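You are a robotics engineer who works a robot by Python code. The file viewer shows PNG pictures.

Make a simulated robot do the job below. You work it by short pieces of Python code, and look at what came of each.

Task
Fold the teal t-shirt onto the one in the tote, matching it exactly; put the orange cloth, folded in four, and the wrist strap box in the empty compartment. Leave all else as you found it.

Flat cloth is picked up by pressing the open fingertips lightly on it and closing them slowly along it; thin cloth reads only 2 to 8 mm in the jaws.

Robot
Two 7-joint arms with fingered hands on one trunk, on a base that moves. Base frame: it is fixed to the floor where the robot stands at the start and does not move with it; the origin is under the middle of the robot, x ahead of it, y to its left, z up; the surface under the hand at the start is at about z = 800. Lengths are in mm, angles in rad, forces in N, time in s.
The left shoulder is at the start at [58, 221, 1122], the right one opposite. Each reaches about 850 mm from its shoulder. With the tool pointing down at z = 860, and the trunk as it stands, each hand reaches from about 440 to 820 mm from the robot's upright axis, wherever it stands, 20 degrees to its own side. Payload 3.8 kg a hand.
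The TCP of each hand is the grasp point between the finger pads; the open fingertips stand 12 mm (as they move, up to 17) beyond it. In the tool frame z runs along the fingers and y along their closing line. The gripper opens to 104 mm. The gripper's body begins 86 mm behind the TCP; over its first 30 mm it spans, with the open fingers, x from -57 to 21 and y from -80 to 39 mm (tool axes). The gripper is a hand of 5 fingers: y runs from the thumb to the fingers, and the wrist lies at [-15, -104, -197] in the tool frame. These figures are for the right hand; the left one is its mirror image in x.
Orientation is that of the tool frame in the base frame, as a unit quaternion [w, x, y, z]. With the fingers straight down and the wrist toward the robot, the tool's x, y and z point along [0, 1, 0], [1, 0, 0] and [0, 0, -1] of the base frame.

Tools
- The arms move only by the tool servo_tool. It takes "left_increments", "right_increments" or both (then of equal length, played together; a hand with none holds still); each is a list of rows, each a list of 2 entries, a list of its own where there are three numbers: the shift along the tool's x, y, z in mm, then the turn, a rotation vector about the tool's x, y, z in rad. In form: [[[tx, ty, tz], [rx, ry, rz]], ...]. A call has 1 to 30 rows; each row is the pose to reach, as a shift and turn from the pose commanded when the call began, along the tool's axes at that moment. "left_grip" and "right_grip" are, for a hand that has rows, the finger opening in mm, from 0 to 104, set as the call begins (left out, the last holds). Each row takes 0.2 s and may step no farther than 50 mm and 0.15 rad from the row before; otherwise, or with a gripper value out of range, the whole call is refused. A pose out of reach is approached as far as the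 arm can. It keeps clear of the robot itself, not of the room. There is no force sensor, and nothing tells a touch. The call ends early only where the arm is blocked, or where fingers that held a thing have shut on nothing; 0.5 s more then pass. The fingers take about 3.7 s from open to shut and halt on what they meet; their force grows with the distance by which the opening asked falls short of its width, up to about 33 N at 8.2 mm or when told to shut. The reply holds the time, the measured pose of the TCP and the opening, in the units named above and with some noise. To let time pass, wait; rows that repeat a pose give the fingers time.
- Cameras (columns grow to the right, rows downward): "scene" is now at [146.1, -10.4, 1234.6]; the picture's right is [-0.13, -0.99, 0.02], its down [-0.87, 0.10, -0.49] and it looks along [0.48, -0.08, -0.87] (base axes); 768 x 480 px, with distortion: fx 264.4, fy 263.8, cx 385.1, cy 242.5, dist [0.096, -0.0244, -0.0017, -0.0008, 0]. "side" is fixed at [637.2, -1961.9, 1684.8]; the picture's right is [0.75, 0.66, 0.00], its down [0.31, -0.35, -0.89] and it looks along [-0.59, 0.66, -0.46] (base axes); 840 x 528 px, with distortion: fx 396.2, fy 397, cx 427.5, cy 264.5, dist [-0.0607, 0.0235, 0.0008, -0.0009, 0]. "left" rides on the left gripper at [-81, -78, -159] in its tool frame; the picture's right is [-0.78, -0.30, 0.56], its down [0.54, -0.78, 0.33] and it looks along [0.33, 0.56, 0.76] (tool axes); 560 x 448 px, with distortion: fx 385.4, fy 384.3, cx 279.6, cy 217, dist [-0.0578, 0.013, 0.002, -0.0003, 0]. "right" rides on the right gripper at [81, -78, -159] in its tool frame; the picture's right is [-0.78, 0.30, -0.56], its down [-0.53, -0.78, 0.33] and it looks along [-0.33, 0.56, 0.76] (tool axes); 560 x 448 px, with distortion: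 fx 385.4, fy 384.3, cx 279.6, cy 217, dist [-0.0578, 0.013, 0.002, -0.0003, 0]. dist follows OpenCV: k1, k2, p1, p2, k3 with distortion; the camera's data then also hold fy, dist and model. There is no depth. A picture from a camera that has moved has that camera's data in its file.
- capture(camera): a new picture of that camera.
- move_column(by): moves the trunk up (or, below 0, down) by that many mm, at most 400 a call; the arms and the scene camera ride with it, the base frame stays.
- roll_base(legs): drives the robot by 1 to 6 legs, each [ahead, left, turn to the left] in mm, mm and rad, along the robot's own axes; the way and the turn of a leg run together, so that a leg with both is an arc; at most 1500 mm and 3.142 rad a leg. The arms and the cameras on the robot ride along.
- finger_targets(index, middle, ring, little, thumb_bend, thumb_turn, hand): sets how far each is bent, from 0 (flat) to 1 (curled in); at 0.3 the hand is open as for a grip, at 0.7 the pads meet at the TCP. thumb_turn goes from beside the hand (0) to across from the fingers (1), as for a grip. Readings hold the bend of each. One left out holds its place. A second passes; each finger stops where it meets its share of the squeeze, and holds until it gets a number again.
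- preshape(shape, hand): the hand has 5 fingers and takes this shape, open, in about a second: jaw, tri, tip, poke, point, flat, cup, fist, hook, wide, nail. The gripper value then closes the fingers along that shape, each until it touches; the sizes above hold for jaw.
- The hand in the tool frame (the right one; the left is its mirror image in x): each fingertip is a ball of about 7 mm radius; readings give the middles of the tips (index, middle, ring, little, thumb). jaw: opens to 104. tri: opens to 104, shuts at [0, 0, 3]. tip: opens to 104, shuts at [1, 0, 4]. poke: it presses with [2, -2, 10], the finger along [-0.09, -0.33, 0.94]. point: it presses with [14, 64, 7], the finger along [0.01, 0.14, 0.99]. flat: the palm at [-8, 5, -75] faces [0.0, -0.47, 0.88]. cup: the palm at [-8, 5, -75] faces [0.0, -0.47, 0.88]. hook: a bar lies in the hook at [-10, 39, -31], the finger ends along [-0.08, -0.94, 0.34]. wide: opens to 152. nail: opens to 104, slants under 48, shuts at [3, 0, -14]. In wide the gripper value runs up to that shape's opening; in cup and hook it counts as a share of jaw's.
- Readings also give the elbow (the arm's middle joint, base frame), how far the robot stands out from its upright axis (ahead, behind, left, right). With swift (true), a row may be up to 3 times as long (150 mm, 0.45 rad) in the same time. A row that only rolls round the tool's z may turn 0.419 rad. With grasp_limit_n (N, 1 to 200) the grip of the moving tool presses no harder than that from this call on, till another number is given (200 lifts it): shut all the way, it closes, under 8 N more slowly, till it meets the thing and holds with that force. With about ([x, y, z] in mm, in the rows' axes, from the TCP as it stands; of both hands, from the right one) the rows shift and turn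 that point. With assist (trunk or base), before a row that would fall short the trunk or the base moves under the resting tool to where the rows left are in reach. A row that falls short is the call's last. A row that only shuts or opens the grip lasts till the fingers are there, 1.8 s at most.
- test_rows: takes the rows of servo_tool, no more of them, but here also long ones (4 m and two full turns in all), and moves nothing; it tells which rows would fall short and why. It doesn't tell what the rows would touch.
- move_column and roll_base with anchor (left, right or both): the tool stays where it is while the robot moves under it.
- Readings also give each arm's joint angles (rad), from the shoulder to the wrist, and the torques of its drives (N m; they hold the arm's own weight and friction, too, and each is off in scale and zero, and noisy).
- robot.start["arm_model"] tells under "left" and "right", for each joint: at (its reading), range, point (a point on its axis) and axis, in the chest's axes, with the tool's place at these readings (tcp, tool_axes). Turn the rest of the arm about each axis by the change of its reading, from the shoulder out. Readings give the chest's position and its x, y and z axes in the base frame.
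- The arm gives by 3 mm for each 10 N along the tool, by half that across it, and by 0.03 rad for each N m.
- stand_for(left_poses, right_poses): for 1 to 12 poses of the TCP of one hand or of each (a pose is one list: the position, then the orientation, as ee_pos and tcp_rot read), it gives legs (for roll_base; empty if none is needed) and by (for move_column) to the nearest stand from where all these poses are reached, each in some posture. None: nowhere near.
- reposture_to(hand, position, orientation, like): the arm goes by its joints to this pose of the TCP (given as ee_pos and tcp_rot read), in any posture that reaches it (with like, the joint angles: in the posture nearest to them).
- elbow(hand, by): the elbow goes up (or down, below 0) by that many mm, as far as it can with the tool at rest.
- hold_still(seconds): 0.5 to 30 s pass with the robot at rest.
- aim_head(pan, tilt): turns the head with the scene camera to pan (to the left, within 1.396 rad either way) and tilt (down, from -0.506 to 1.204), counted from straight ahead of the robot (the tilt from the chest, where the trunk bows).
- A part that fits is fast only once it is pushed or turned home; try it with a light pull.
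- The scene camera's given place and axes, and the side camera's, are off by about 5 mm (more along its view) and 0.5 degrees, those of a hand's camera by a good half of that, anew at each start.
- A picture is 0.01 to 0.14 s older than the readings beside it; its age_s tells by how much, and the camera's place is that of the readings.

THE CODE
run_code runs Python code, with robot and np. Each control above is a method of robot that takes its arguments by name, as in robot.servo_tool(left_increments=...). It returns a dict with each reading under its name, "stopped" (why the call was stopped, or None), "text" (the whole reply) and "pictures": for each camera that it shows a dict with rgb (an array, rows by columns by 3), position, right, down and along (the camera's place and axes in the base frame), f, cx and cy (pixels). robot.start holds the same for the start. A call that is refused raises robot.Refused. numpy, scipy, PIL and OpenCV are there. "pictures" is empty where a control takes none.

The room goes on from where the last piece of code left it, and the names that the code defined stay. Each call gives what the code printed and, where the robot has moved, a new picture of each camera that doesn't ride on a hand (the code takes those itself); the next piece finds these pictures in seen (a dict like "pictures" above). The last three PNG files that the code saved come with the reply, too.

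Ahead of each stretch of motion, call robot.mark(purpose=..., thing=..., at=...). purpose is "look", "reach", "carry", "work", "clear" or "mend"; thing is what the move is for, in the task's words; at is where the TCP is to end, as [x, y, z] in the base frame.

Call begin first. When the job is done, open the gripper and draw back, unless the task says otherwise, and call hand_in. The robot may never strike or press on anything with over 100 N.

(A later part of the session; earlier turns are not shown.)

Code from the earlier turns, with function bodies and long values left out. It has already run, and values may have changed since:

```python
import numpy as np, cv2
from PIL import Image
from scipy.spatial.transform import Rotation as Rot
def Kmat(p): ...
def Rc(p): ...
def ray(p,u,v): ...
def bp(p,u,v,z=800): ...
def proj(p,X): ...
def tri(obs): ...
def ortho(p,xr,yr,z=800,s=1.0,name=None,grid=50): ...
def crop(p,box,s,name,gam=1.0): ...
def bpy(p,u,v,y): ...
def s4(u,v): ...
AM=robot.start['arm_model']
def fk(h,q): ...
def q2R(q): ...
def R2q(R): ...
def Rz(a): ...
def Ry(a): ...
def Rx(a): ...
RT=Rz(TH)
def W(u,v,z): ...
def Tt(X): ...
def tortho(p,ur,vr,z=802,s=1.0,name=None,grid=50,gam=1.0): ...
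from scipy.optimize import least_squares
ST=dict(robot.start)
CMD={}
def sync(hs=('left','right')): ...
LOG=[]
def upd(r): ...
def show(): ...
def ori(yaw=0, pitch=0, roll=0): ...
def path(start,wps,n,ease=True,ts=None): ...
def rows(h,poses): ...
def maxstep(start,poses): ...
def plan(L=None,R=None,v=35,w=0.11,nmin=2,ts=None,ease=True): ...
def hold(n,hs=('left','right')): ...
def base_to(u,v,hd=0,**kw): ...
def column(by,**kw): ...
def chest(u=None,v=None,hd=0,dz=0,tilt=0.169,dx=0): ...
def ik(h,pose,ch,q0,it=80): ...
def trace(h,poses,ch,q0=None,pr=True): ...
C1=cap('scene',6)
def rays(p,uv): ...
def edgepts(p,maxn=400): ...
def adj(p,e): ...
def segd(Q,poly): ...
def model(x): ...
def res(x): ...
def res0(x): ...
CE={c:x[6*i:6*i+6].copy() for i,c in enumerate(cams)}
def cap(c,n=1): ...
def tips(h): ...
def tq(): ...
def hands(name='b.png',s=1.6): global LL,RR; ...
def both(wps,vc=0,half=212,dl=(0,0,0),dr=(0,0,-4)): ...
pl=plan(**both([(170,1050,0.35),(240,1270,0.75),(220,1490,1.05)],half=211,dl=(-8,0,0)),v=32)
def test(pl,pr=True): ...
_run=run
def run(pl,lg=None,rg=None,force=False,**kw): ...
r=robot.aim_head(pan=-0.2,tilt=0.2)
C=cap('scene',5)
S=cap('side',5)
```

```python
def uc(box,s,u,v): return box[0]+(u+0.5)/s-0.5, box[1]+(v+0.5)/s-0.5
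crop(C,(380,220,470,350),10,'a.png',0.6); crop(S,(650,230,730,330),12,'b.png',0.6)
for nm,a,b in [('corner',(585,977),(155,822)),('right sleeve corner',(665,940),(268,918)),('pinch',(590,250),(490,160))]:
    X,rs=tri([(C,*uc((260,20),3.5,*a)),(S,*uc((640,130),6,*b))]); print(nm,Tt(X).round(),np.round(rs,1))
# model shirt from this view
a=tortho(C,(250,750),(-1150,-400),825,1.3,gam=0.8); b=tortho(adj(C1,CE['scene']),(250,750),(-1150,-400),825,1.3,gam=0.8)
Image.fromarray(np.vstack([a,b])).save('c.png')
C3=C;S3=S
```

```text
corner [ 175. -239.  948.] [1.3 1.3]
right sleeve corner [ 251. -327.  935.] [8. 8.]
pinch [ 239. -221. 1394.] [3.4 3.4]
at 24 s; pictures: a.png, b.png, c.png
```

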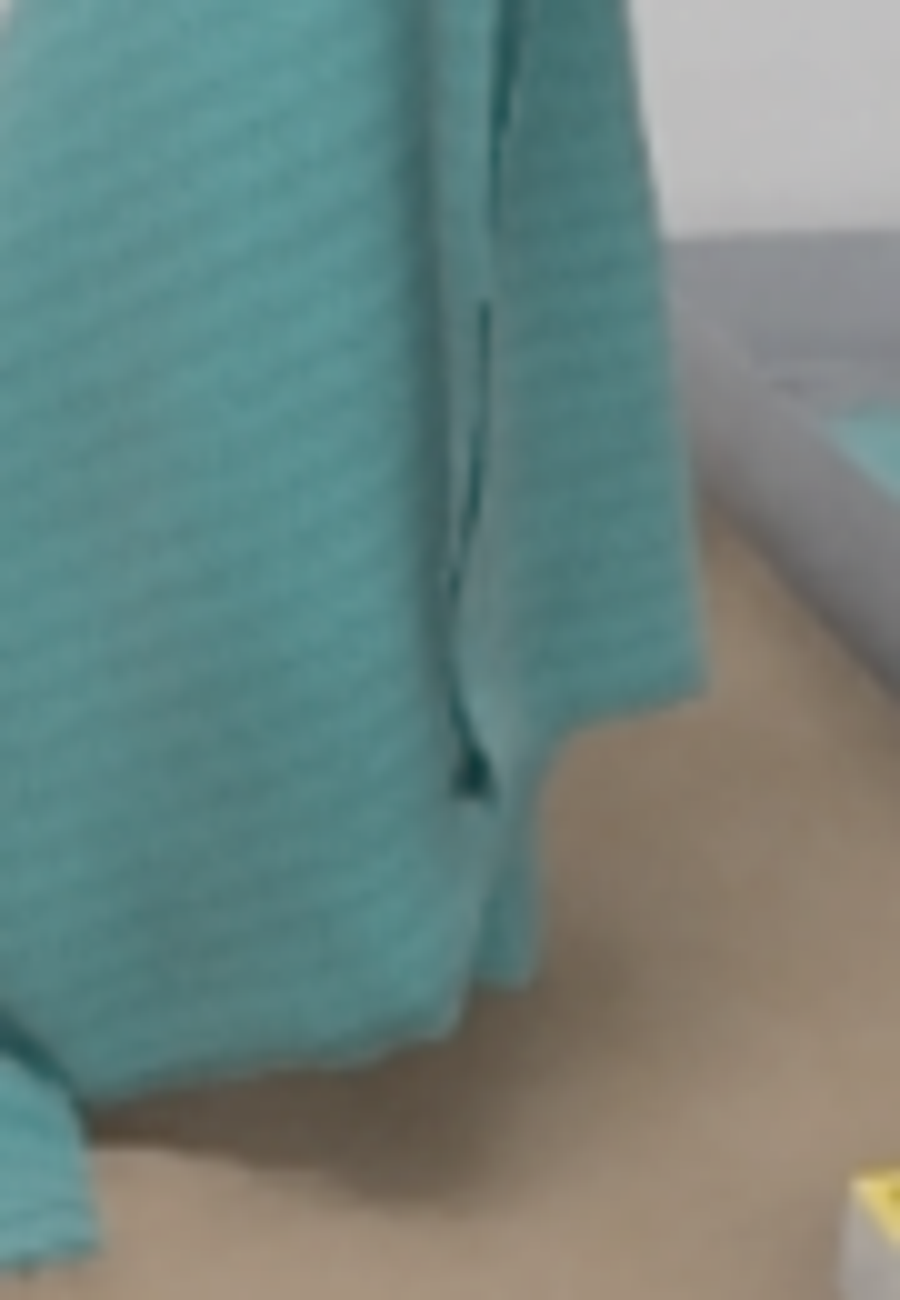

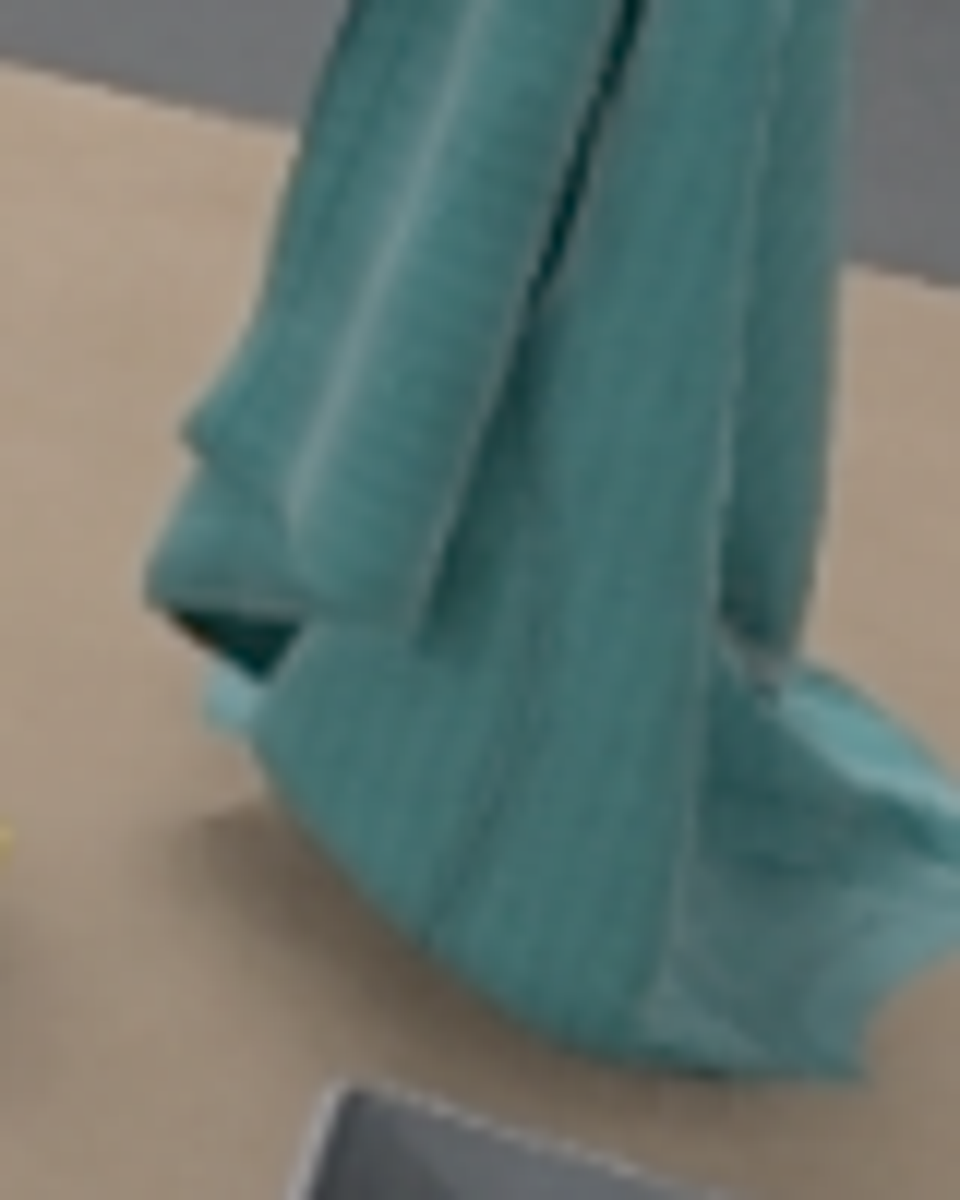

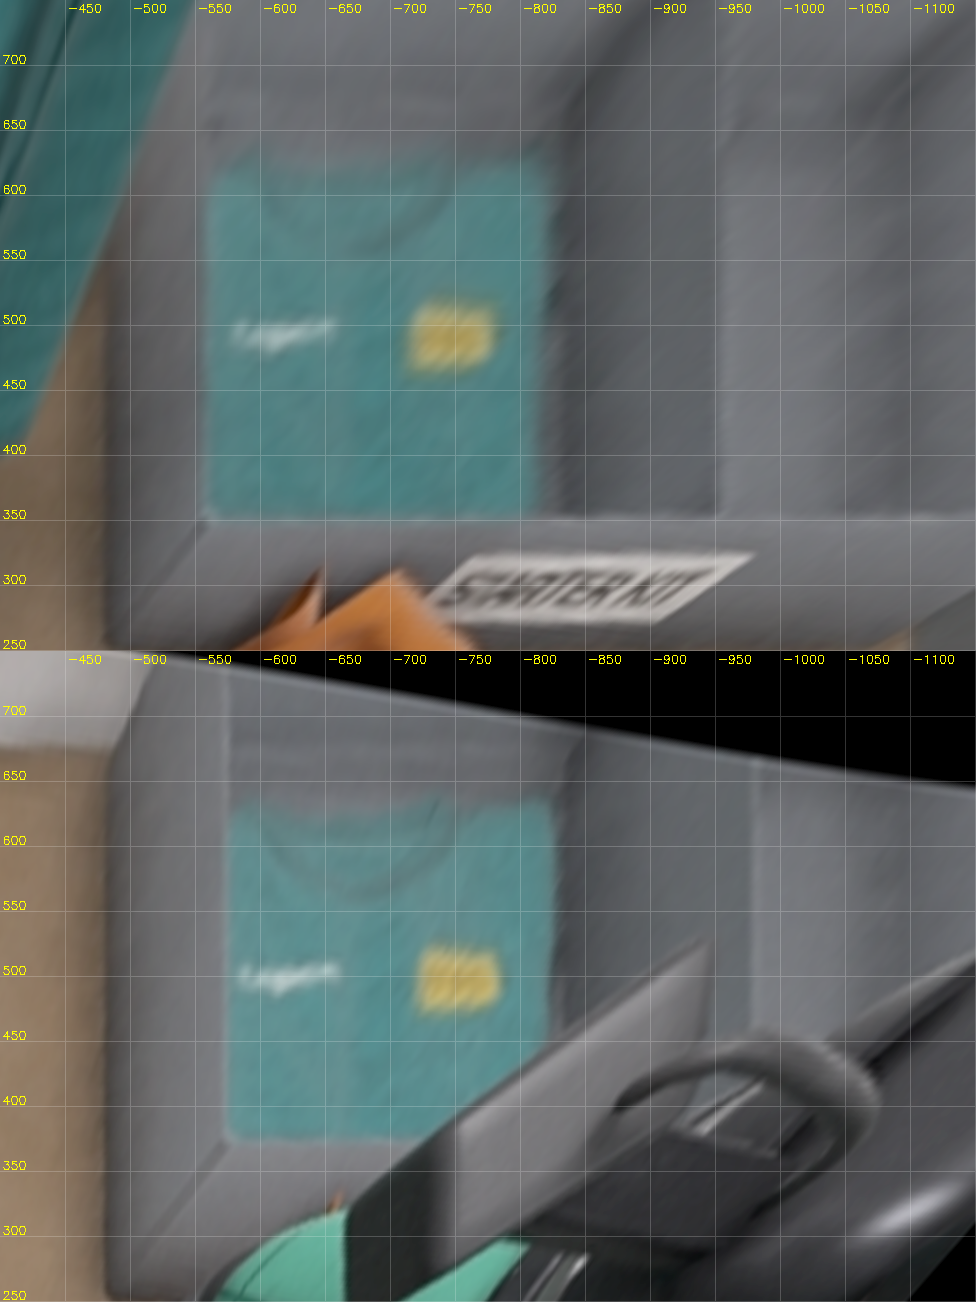

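```python
def ik2(h,pose,ch,q0,wq=0.5,m=0.03):
    p=ch[1].T@(pose[0]-ch[0]);R=ch[1].T@pose[1]; rg=np.array(AM[h]['range']); q0=np.clip(q0,rg[:,0]+m+1e-3,rg[:,1]-m-1e-3)
    def f(q):
        pp,RR,_,_=fk(h,q); return np.r_[p-pp,200*Rot.from_matrix(R@RR.T).as_rotvec(),wq*(q-q0)]
    s=least_squares(f,q0,bounds=(rg[:,0]+m,rg[:,1]-m)); pts=fk(h,s.x)[2]@ch[1].T+ch[0]
    return s.x,np.linalg.norm(s.fun[:6]),pts
qf=np.array([-0.8,2.3,0.8,1.5,0.5,-0.7,1.5])
for dz in(0,-100,-150):
  for pit in(0.4,0.6,0.8):
    best=None
    for x in range(700,900,10):
        q,e,_=ik2('right',(W(x,-215,822),ori(0,pit)),chest(0,0,dz=dz),qf)
        if e<2: best=(x,q.round(2))
    print(dz,pit,best)
def oz(z,y):
    z=np.array(z,float);z/=np.linalg.norm(z);y=np.array(y,float);y-=z*(y@z);y/=np.linalg.norm(y); return RT@np.c_[np.cross(y,z),y,z]
X,rs=tri([(C,*uc((380,220),10,450,1030)),(S,*uc((650,230),12,150,590))]);print('big fold',Tt(X).round(),np.round(rs,1))
X,rs=tri([(C,*uc((380,220),10,478,795)),(S,*uc((650,230),12,185,432))]);print('corner',Tt(X).round(),np.round(rs,1))
X,rs=tri([(C,*uc((380,220),10,700,690)),(S,*uc((650,230),12,295,540))]);print('S fold',Tt(X).round(),np.round(rs,1))
X,rs=tri([(C,*uc((380,220),10,700,690)),(S,*uc((650,230),12,410,635))]);print('S fold',Tt(X).round(),np.round(rs,1))
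X,rs=tri([(C,*uc((380,220),10,450,600)),(S,*uc((650,230),12,262,300))]);print('hem up',Tt(X).round(),np.round(rs,1))
print('cam',Tt(C['position']))
ql=np.array([1.4,0.8,-1.2,1.6,0,-0.8,0.5])
for b in[(-450,-150),(-430,-230),(-480,-230)]:
    ch=chest(*b)
    for yaw in(-0.3,-0.6):
        Rg=oz([np.cos(yaw),np.sin(yaw),-0.2],[-np.sin(yaw),np.cos(yaw),0])
        q,e,pts=ik2('left',(W(205,-248,980),Rg),ch,ql); print(b,yaw,q.round(2),round(e,1),Tt(pts[3]).round())
    q,e,pts=ik2('right',CMD['right'],ch,ST['right_joint angles']); print('  right',q.round(2),round(e,1))
```

```text
0 0.4 None
0 0.6 None
0 0.8 None
-100 0.4 (750, array([-1.08,  2.54,  0.87,  1.35,  0.74, -0.51,  1.49]))
-100 0.6 (760, array([-1.12,  2.52,  0.84,  1.4 ,  0.19, -0.57,  1.99]))
-100 0.8 (750, array([-1.12,  2.53,  0.73,  1.49, -0.19, -0.79,  2.37]))
-150 0.4 (770, array([-1.1 ,  2.54,  1.03,  1.24,  0.97, -0.55,  1.17]))
-150 0.6 (780, array([-1.1 ,  2.52,  0.95,  1.32,  0.4 , -0.53,  1.72]))
-150 0.8 (780, array([-1.12,  2.52,  0.87,  1.39, -0.08, -0.66,  2.19]))
big fold [ 173. -235.  886.] [3.2 3.2]
corner [ 171. -238.  950.] [0.2 0.2]
S fold [ 213. -311.  952.] [3.1 3.1]
S fold [ 249. -327.  935.] [7.8 7.8]
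hem up [ 181. -230.  999.] [0.6 0.6]
cam [-342.47194176  -23.71035005 1297.97648034]
(-450, -150) -0.3 [ 1.01 -0.18 -1.06  1.26 -0.74 -1.52  2.76] 0.0 [-171.   -6.  945.]
(-450, -150) -0.6 [ 0.84 -0.04 -0.91  1.52 -0.68 -1.17  2.53] 0.0 [-196.   35.  907.]
  right [-0.78  2.54  1.57  1.52  0.69 -0.92  1.19] 40.1
(-430, -230) -0.3 [ 0.84  0.04 -0.96  1.62 -0.77 -1.5   2.62] 0.0 [-176.  -21.  904.]
(-430, -230) -0.6 [ 0.65  0.1  -0.75  1.8  -0.65 -1.11  2.36] 0.0 [-218.    2.  873.]
  right [-0.78  2.54  1.57  1.65  0.62 -0.9   1.32] 79.7
(-480, -230) -0.3 [ 0.95  0.   -0.94  1.42 -0.71 -1.41  2.68] 0.0 [-204.  -32.  927.]
(-480, -230) -0.6 [ 0.75  0.06 -0.71  1.61 -0.61 -1.02  2.38] 0.0 [-241.  -11.  891.]
  right [-0.85  2.54  1.57  1.56  0.55 -0.77  1.32] 100.1
at 24 s; pictures: none, as the robot has not moved
```

```python
ch=chest()
qn=np.array([1.8,1.1,-0.8,2.2,0.7,-1.3,0.9])
def jl(h,qa,qb,n=11):
    out=[]
    for s in np.linspace(0,1,n):
        p,R,_,_=fk(h,qa+(qb-qa)*s); out.append((Tt(ch[1]@p+ch[0]),ch[1]@R))
    return out
for P1,P2 in [((0,-200,1400),(0,-200,1400)),((0,-200,1400),(130,-20,1420)),((-30,-180,1400),(130,-20,1420)),((-30,-120,1400),(130,-20,1420)),((-30,-120,1400),(60,-20,1420)),((40,-150,1400),(100,-20,1420))]:
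    qa=np.array(ST['right_joint angles'])
    for ps in path(CMD['right'],[(W(*P1),ori(0,0.95))],8): qa,e,_=ik2('right',ps,ch,qa)
    qb,e2,_=ik2('right',(W(*P2),ori(0,0.95)),ch,qn)
    o=jl('right',qa,qb,7); print(P1,P2,qa.round(2),qb.round(2),round(e),round(e2)); print('   ',[x[0].round().tolist() for x in o[1:-1]], max(Rot.from_matrix(x[1].T@ori(0,.95)).magnitude() for x in o).round(2))
```

```text
(0, -200, 1400) (0, -200, 1400) [-0.55  2.08  1.66  2.01  0.98 -1.22  1.04] [ 2.    0.91 -0.8   2.01  0.78 -1.47  0.83] 0 0
Traceback (most recent call last):
  File "code18", line 13, in <module>
    o=jl('right',qa,qb,7); print(P1,P2,qa.round(2),qb.round(2),round(e),round(e2)); print('   ',[x[0].round().tolist() for x in o[1:-1]], max(Rot.from_matrix(x[1].T@ori(0,.95)).magnitude() for x in o).round(2))
                                                                                                                                          ^^^^^^^^^^^^^^^^^^^^^^^^^^^^^^^^^^^^^^^^^^^^^^^^^^^^^^^^^^^^^^^^^^^^
AttributeError: 'float' object has no attribute 'round'
at 24 s; pictures: none, as the robot has not moved
```

```python
for P1,P2 in [((0,-200,1400),(0,-200,1400)),((0,-200,1400),(130,-20,1420)),((-30,-180,1400),(130,-20,1420)),((-60,-150,1350),(130,-20,1420)),((-60,-150,1350),(-60,-150,1350)),((-60,-100,1350),(0,-60,1400)),((-30,-120,1400),(60,-20,1420))]:
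    qa=np.array(ST['right_joint angles'])
    for ps in path(CMD['right'],[(W(*P1),ori(0,0.95))],8): qa,e,_=ik2('right',ps,ch,qa)
    qb,e2,_=ik2('right',(W(*P2),ori(0,0.95)),ch,qn)
    o=jl('right',qa,qb,7); print(P1,P2,qa.round(2),qb.round(2),round(e),round(e2)); print('   ',[x[0].round().tolist() for x in o[1:-1]], round(max(Rot.from_matrix(x[1].T@ori(0,.95)).magnitude() for x in o),2))
```

```text
(0, -200, 1400) (0, -200, 1400) [-0.55  2.08  1.66  2.01  0.98 -1.22  1.04] [ 2.    0.91 -0.8   2.01  0.78 -1.47  0.83] 0 0
    [[-26.0, -343.0, 1417.0], [-55.0, -450.0, 1394.0], [-50.0, -486.0, 1351.0], [-14.0, -439.0, 1333.0], [12.0, -330.0, 1358.0]] 0.56
(0, -200, 1400) (130, -20, 1420) [-0.55  2.08  1.66  2.01  0.98 -1.22  1.04] [ 2.13  0.26 -1.07  1.35  0.46 -1.33  0.91] 0 0
    [[-22.0, -437.0, 1417.0], [-38.0, -593.0, 1332.0], [34.0, -593.0, 1231.0], [145.0, -444.0, 1225.0], [186.0, -223.0, 1315.0]] 0.94
(-30, -180, 1400) (130, -20, 1420) [-0.51  2.1   1.68  2.07  1.01 -1.31  1.09] [ 2.13  0.26 -1.07  1.35  0.46 -1.33  0.91] 0 0
    [[-41.0, -413.0, 1424.0], [-51.0, -574.0, 1346.0], [24.0, -583.0, 1247.0], [137.0, -441.0, 1237.0], [181.0, -222.0, 1320.0]] 0.95
(-60, -150, 1350) (130, -20, 1420) [-0.54  2.09  1.69  2.28  0.96 -1.41  1.25] [ 2.13  0.26 -1.07  1.35  0.46 -1.33  0.91] 0 0
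    [[-51.0, -367.0, 1394.0], [-53.0, -530.0, 1341.0], [18.0, -551.0, 1255.0], [127.0, -422.0, 1246.0], [174.0, -213.0, 1323.0]] 0.95
(-60, -150, 1350) (-60, -150, 1350) [-0.54  2.09  1.69  2.28  0.96 -1.41  1.25] [ 2.    0.89 -0.82  2.28  0.76 -1.67  1.03] 0 0
    [[-68.0, -279.0, 1368.0], [-85.0, -376.0, 1354.0], [-80.0, -406.0, 1323.0], [-55.0, -361.0, 1310.0], [-42.0, -263.0, 1327.0]] 0.57
(-60, -100, 1350) (0, -60, 1400) [-0.53  2.27  1.68  2.23  0.93 -1.5   1.35] [ 2.13  0.51 -0.98  1.89  0.59 -1.66  1.01] 0 0
    [[-60.0, -299.0, 1399.0], [-84.0, -453.0, 1374.0], [-55.0, -495.0, 1311.0], [13.0, -409.0, 1296.0], [43.0, -239.0, 1346.0]] 0.86
(-30, -120, 1400) (60, -20, 1420) [-0.51  2.28  1.68  2.03  0.97 -1.39  1.21] [ 2.16  0.34 -1.04  1.59  0.51 -1.52  0.97] 0 0
    [[-44.0, -360.0, 1445.0], [-73.0, -539.0, 1385.0], [-21.0, -570.0, 1288.0], [80.0, -447.0, 1270.0], [119.0, -232.0, 1342.0]] 0.96
at 24 s; pictures: none, as the robot has not moved
```

```python
out=[]
P=CMD['right']
for u in(-420,-370,-320,-280):
  for v in(-40,40):
    for hd in(0.3,0.45,0.6):
        ch=chest(u,v,hd)
        qa=np.array(ST['right_joint angles'])
        for s in(0.33,0.66,1): qa,e,_=ik2('right',P,chest(-509+(u+509)*s,v*s,hd*s),qa)
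        qb,e2,_=ik2('right',P,ch,np.array([1.8,1.4,-0.5,1.9,0.7,-1.0,0.9]))
        o=jl('right',qa,qb,7); dev=max(np.linalg.norm(x[0]-Tt(P[0])) for x in o)
        print(u,v,hd,round(dev),qa.round(2),qb.round(2),round(e),round(e2))
```

```text
-420 -40 0.3 278 [-0.6   2.    1.56  1.76  0.82 -1.18  0.9 ] [ 1.91  1.01 -0.79  1.76  0.61 -1.37  0.68] 0 0
-420 -40 0.45 163 [-0.54  1.82  1.6   1.85  0.8  -1.29  0.8 ] [ 1.88  1.21 -0.7   1.85  0.65 -1.43  0.64] 0 0
-420 -40 0.6 62 [-0.49  1.66  1.66  1.91  0.77 -1.4   0.68] [ 1.83  1.42 -0.59  1.91  0.7  -1.47  0.6 ] 0 0
-420 40 0.3 184 [-0.59  1.84  1.6   1.74  0.91 -1.09  0.71] [ 1.85  1.19 -0.69  1.74  0.76 -1.26  0.55] 0 0
-420 40 0.45 72 [-0.52  1.67  1.65  1.8   0.89 -1.21  0.6 ] [ 1.8   1.4  -0.59  1.81  0.81 -1.3   0.53] 0 0
-420 40 0.6 32 [-0.46  1.53  1.74  1.85  0.86 -1.33  0.47] [ 1.76  1.65 -0.53  1.85  0.9  -1.29  0.51] 0 0
-370 -40 0.3 225 [-0.55  1.94  1.6   1.91  0.86 -1.3   0.92] [ 1.93  1.07 -0.75  1.91  0.67 -1.49  0.72] 0 0
-370 -40 0.45 127 [-0.49  1.77  1.65  1.99  0.84 -1.41  0.81] [ 1.9   1.26 -0.66  1.99  0.71 -1.55  0.67] 0 0
-370 -40 0.6 41 [-0.44  1.63  1.72  2.04  0.82 -1.53  0.68] [ 1.86  1.46 -0.54  2.04  0.76 -1.59  0.63] 0 0
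-370 40 0.3 128 [-0.54  1.76  1.64  1.89  0.94 -1.21  0.72] [ 1.85  1.27 -0.64  1.89  0.82 -1.35  0.6 ] 0 0
-370 40 0.45 30 [-0.48  1.61  1.71  1.94  0.93 -1.33  0.61] [ 1.8   1.49 -0.54  1.94  0.89 -1.38  0.57] 0 0
-370 40 0.6 61 [-0.42  1.49  1.81  1.97  0.9  -1.47  0.47] [ 1.81  1.74 -0.5   1.97  0.99 -1.37  0.55] 0 0
-320 -40 0.3 187 [-0.5   1.89  1.65  2.04  0.91 -1.41  0.93] [ 1.97  1.12 -0.72  2.04  0.74 -1.6   0.75] 0 0
-320 -40 0.45 106 [-0.44  1.75  1.7   2.1   0.9  -1.54  0.82] [ 1.95  1.29 -0.62  2.1   0.77 -1.67  0.7 ] 0 0
-320 -40 0.6 64 [-0.38  1.63  1.77  2.14  0.88 -1.67  0.69] [ 1.17  1.95  0.07  2.14  1.1  -1.38  0.88] 0 0
-320 40 0.3 86 [-0.49  1.7   1.7   2.01  1.   -1.32  0.72] [ 1.86  1.34 -0.58  2.01  0.9  -1.44  0.64] 0 0
-320 40 0.45 3 [-0.43  1.57  1.77  2.05  0.98 -1.46  0.61] [ 1.83  1.56 -0.48  2.05  0.98 -1.47  0.61] 0 0
-320 40 0.6 71 [-0.37  1.48  1.87  2.07  0.95 -1.6   0.48] [ 1.86  1.79 -0.45  2.07  1.07 -1.47  0.56] 0 0
-280 -40 0.3 166 [-0.45  1.87  1.69  2.12  0.97 -1.51  0.94] [ 2.02  1.13 -0.69  2.13  0.8  -1.7   0.78] 0 0
-280 -40 0.45 98 [-0.39  1.74  1.75  2.17  0.96 -1.64  0.83] [ 2.01  1.28 -0.59  2.17  0.83 -1.78  0.72] 0 0
-280 -40 0.6 66 [-0.33  1.64  1.82  2.2   0.94 -1.78  0.71] [ 1.25  1.99  0.09  2.2   1.19 -1.44  0.89] 0 0
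-280 40 0.3 63 [-0.44  1.67  1.75  2.1   1.05 -1.42  0.73] [ 1.89  1.39 -0.53  2.1   0.97 -1.52  0.66] 0 0
-280 40 0.45 8 [-0.38  1.56  1.83  2.13  1.04 -1.57  0.61] [ 1.86  1.6  -0.42  2.13  1.05 -1.55  0.62] 0 0
-280 40 0.6 67 [-0.32  1.49  1.93  2.14  1.   -1.72  0.48] [ 1.9   1.8  -0.39  2.14  1.13 -1.57  0.57] 0 0
at 24 s; pictures: none, as the robot has not moved
```

```python
robot.mark(purpose='mend',thing='teal t-shirt (right arm to a posture that reaches)',at=CMD['right'][0].tolist())
P=CMD['right']
r=base_to(-370,42,0.47,anchor='right'); show()
ch=chest()
qb,e2,_=ik2('right',P,ch,np.array([1.8,1.45,-0.55,1.9,0.8,-1.3,0.6]))
o=jl('right',np.array(ST['right_joint angles']),qb,7); dev=max(np.linalg.norm(x[0]-Tt(P[0])) for x in o); print(qb.round(2),dev)
if dev<90 and not r.get('stopped'):
    r=robot.reposture_to(hand='right',position=P[0].tolist(),orientation=R2q(P[1]),like=qb.tolist()); upd(r); sync(); show(); tq()
```

```text
STOPPED: stopped in leg 1: the held thing left the tool; the commanded pose is now the measured one
left T [ 227.4  210.6 1413. ] err [0. 0. 0.] rot err 0.0 open 0.0 q [ 2.05  0.52 -1.    1.1   0.67 -0.93  0.56]
right T [ 236.4 -210.9 1398.3] err [0. 0. 0.] rot err 0.0 open 0.0 q [-0.8   2.56  1.54  1.09  0.94 -0.74  0.81]
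base [-509.2   -2.5] -0.005 t 25.6 trunk [-203.0, 253.0]
[ 1.96  0.47 -0.88  1.09  0.58 -0.95  0.51] 719.9586173261077
at 26 s; pictures: scene, side
```

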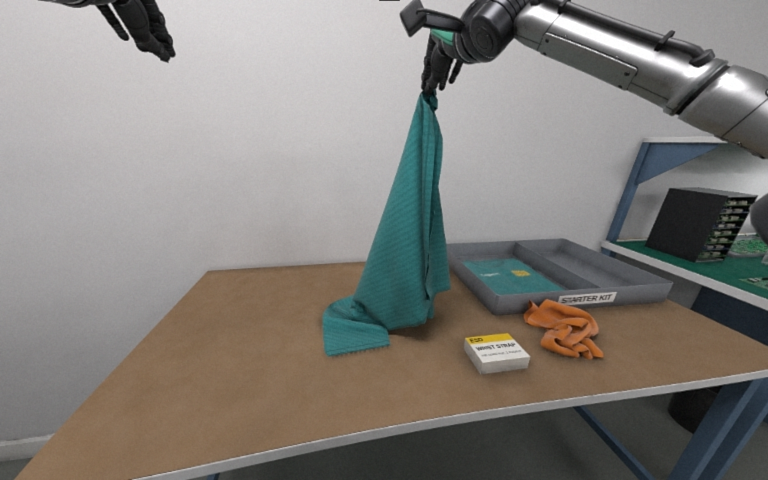

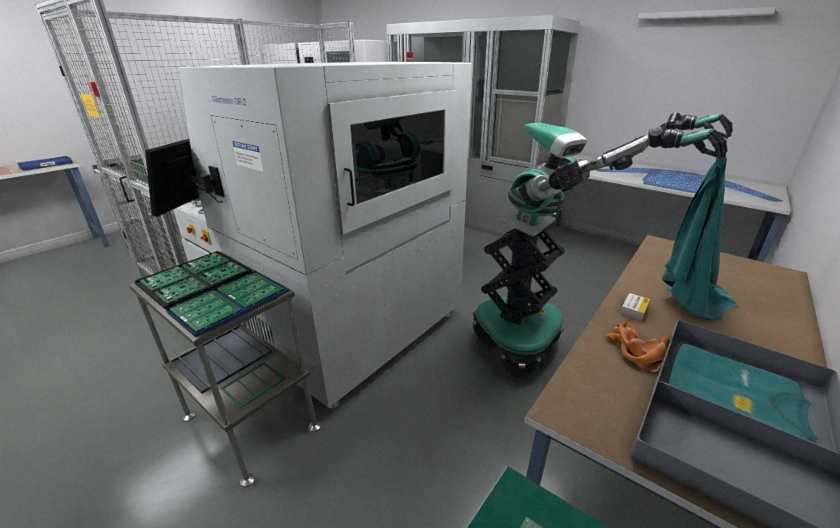

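```python
def hs(yaw,dn=0.15): return oz([np.cos(yaw)*np.cos(dn),np.sin(yaw)*np.cos(dn),-np.sin(dn)],[-np.sin(yaw),np.cos(yaw),0])
robot.mark(purpose='mend',thing='teal t-shirt (loose hem corner)',at=W(185,-255,985).tolist())
pl=plan(L=[(W(-15,10,990),hs(-0.80))],v=42,w=0.13)
print(test(pl))
r=run(pl,lg=44); show()
P=CMD['right']
r=base_to(-370,42,0.47,anchor='right'); show()
ch=chest()
qb,e2,_=ik2('right',P,ch,np.array([1.8,1.45,-0.55,1.9,0.8,-1.3,0.6]))
o=jl('right',np.array(ST['right_joint angles']),qb,7); dev=max(np.linalg.norm(x[0]-Tt(P[0])) for x in o); print(qb.round(2),dev)
if dev<90 and not r.get('stopped'):
    r=robot.reposture_to(hand='right',position=P[0].tolist(),orientation=R2q(P[1]),like=qb.tolist()); upd(r); sync(); show(); tq()
```

```text
test(16 rows): ['every row is in reach']
True
left T [-16.1  11.7 990. ] err [-1.1  1.7  0. ] rot err 0.005 open 42.5 q [ 0.72  0.7  -1.09  2.38 -0.49 -1.28  2.69]
right T [ 236.3 -210.9 1398.4] err [-0.1  0.   0.1] rot err 0.0 open 0.0 q [-0.8   2.56  1.54  1.09  0.94 -0.74  0.81]
base [-509.2   -2.5] -0.005 t 29.9 trunk [-203.0, 253.0]
left T [ 66.8 270.8 989.9] err [0. 0. 0.] rot err 0.0 open 42.5 q [ 0.72  0.7  -1.09  2.37 -0.49 -1.28  2.7 ]
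right T [ 230.  -225.3 1398.6] err [0. 0. 0.] rot err 0.0 open 0.0 q [-0.33  1.58  1.58  1.94  0.93 -1.34  0.58]
base [-374.3   42.6] 0.458 t 34.3 trunk [-204.0, 252.0]
[ 1.8   1.5  -0.55  1.94  0.89 -1.36  0.58] 26.685980906271897
left T [ 67.  270.9 989.8] err [0. 0. 0.] rot err 0.0 open 42.5 q [ 0.72  0.7  -1.09  2.37 -0.49 -1.28  2.7 ]
right T [ 236.  -210.9 1398.5] err [0. 0. 0.] rot err 0.0 open 0.0 q [ 0.97  2.29 -0.16  1.94  1.28 -0.76  0.94]
base [-374.3   42.6] 0.456 t 38.5 trunk [-204.0, 252.0]
left [9.08, 1.07, 5.04, 4.83, -1.07, 0.53, -0.14] bend [0.53, 0.53, 0.53, 0.54, 0.54, 1.0] tips [[81.1, 296.6, 994.8], [78.6, 297.3, 978.6], [75.1, 301.3, 962.2], [59.4, 241.8, 989.4]]
right [2.97, 10.7, 6.4, -4.55, -1.03, 0.71, 0.04] bend [0.7, 0.71, 0.72, 0.72, 0.69, 1.0] tips [[241.4, -203.3, 1397.7], [241.2, -222.9, 1396.6], [236.2, -238.5, 1397.9], [233.7, -210.7, 1390.0]]
at 39 s; pictures: scene, side
```

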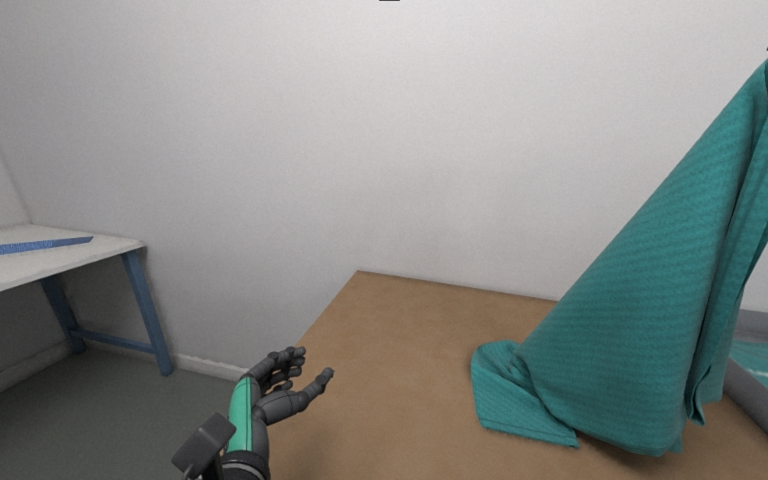

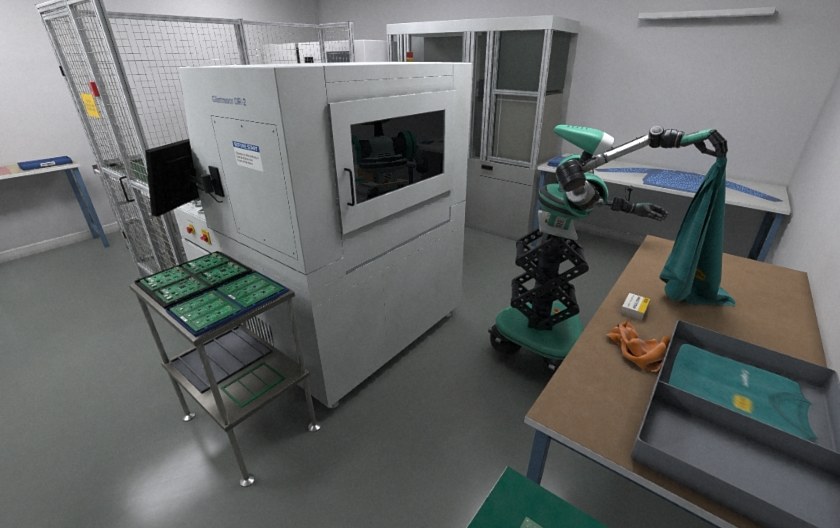

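```python
C4=cap('scene',3)
ch=chest(); P=CMD['right']; qa=np.array(ST['right_joint angles'])
print(ST['right_elbow'],ST['chest position'])
def ikfix(h,pose,ch,q0,j,val):
    p=ch[1].T@(pose[0]-ch[0]);R=ch[1].T@pose[1]; rg=np.array(AM[h]['range']); q0=np.clip(q0,rg[:,0]+0.031,rg[:,1]-0.031)
    def f(q):
        pp,RR,_,_=fk(h,q); return np.r_[p-pp,200*Rot.from_matrix(R@RR.T).as_rotvec(),300*(q[j]-val),0.05*(q-q0)]
    s=least_squares(f,q0,bounds=(rg[:,0]+.03,rg[:,1]-.03)); return s.x,np.linalg.norm(s.fun[:7]),fk(h,s.x)[2]@ch[1].T+ch[0]
q=qa.copy()
for val in(2.1,1.9,1.7,1.55,1.4,1.2,1.0,0.8):
    q,e,pts=ikfix('right',P,ch,q,1,val)
    o=jl('right',qa,q,7); dev=max(np.linalg.norm(x[0]-Tt(P[0])) for x in o)
    print(val,q.round(2),round(e,1),'elb z',pts[3].round(),'dev',round(dev))
crop(C4,(560,230,768,480),5,'a.png',0.6)
```

```text
[46.0, -449.9, 1276.1] [-108.6, -26.6, 1131.1]
2.1 [ 1.01  2.1  -0.09  1.95  1.19 -0.92  0.87] 0.0 elb z [  83. -463. 1244.] dev 0
1.9 [ 1.03  1.9   0.01  1.95  1.1  -1.08  0.78] 0.0 elb z [ 126. -465. 1209.] dev 3
1.7 [ 0.91  1.7   0.24  1.94  0.99 -1.24  0.68] 0.0 elb z [ 170. -455. 1177.] dev 17
1.55 [ 2.79  1.55 -1.57  1.95  0.92 -1.32  0.61] 2.3 elb z [ 195. -443. 1157.] dev 120
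1.4 [ 1.47  1.4  -0.16  1.95  0.82 -1.44  0.52] 0.0 elb z [ 229. -419. 1139.] dev 28
1.2 [ 1.42  1.2   0.01  1.95  0.69 -1.57  0.38] 0.0 elb z [ 265. -382. 1120.] dev 20
1.0 [ 1.44  1.    0.1   1.94  0.53 -1.67  0.23] 0.0 elb z [ 294. -337. 1108.] dev 22
0.8 [ 1.49  0.8   0.18  1.94  0.36 -1.75  0.07] 0.0 elb z [ 315. -285. 1104.] dev 32
at 40 s; pictures: a.png
```

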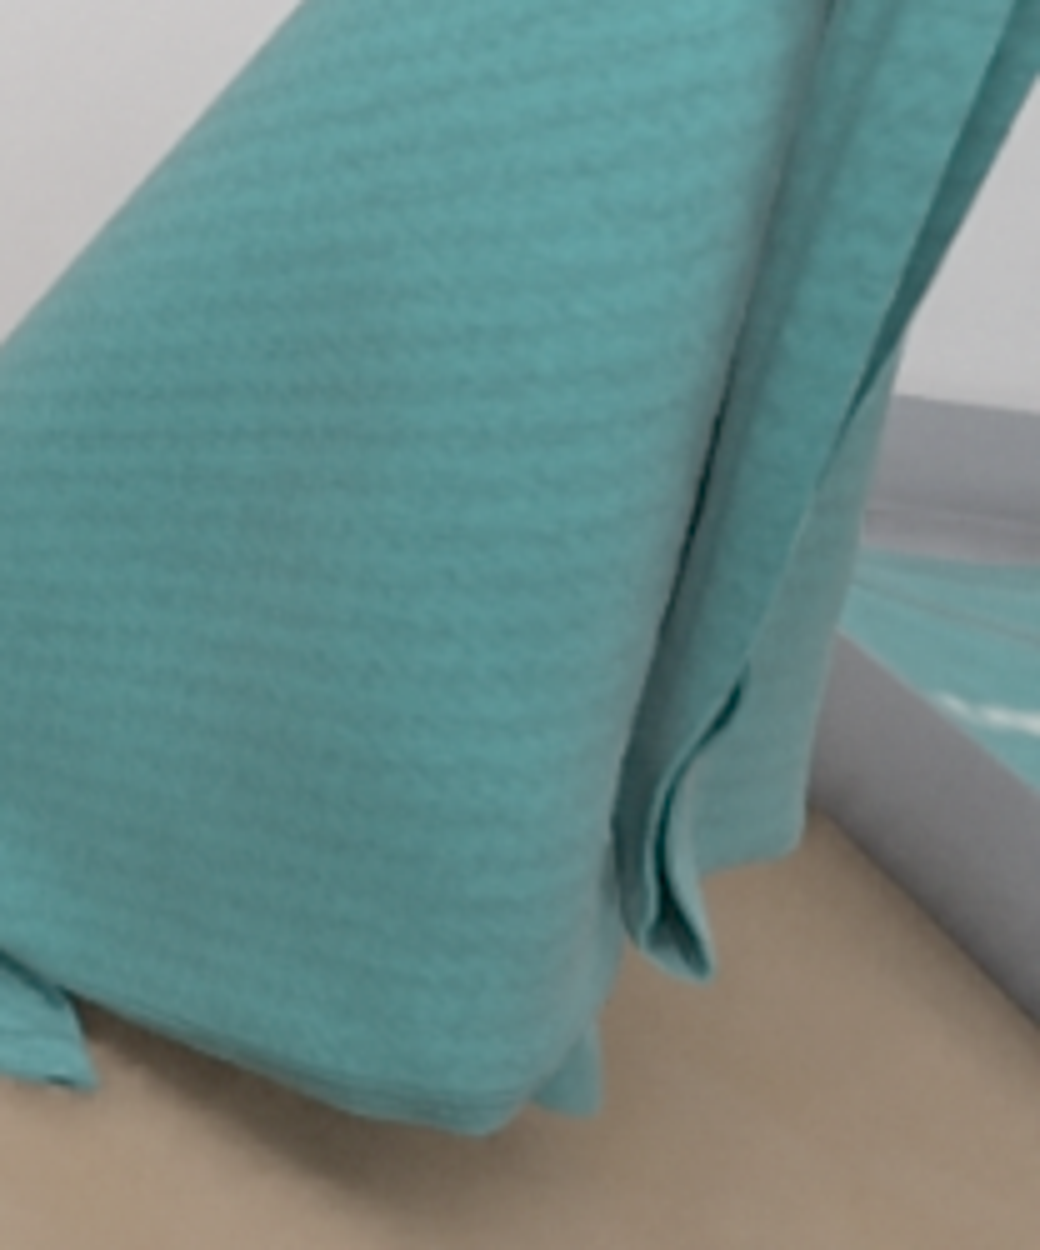

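```python
r=robot.elbow(hand='right',by=-155); upd(r); sync(); show(); print(ST['right_elbow']); print(r['text'][:200])
```

```text
left T [ 67.1 270.8 989.9] err [0. 0. 0.] rot err 0.0 open 42.5 q [ 0.72  0.7  -1.09  2.37 -0.49 -1.28  2.7 ]
right T [ 236.3 -210.8 1398.2] err [0. 0. 0.] rot err 0.0 open 0.0 q [ 0.61  1.63  0.58  1.94  0.96 -1.29  0.64]
base [-374.4   42.6] 0.456 t 42.0 trunk [-204.0, 252.0]
[184.9, -448.0, 1165.9]
t: 42.0
left_ee_pos: [298.4, 221.6, 989.9]
left_tcp_rot: [0.645, 0.107, 0.752, -0.089]
left_opening: 42.5
left_shape: jaw
left_bend: [0.53, 0.53, 0.53, 0.54, 0.54, 1.0]
left_fingertips: [[-5.5, 28.9,
at 42 s; pictures: scene, side
```

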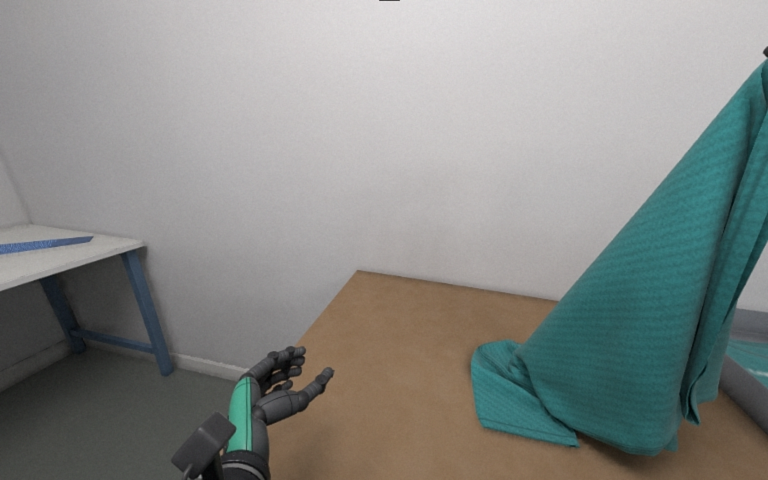

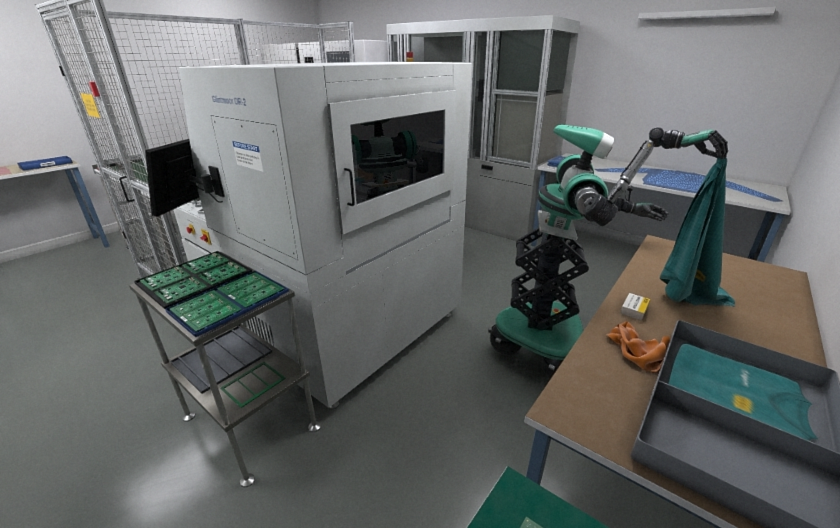

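```python
P=CMD['right']
r=base_to(-430,-120,-0.10,anchor='right'); show(); print(ST['right_elbow'])
C=cap('scene',4); S=cap('side',4); L=cap('left',2)
crop(C,(280,200,480,440),5,'a.png',0.6); crop(S,(640,220,740,330),10,'b.png',0.6); crop(L,(0,0,560,448),2,'c.png',0.6)
```

```text
left T [ 92.2 -40.9 989.5] err [0. 0. 0.] rot err 0.0 open 42.5 q [ 0.72  0.7  -1.09  2.37 -0.49 -1.28  2.69]
right T [ 236.5 -216.3 1398.2] err [0. 0. 0.] rot err 0.0 open 0.0 q [-0.15  2.55  0.84  1.62  1.08 -0.78  1.37]
base [-401.  -80.] 0.043 t 46.5 trunk [-204.0, 252.0]
[48.1, -504.1, 1360.1]
at 47 s; pictures: scene, side, a.png, b.png, c.png
```

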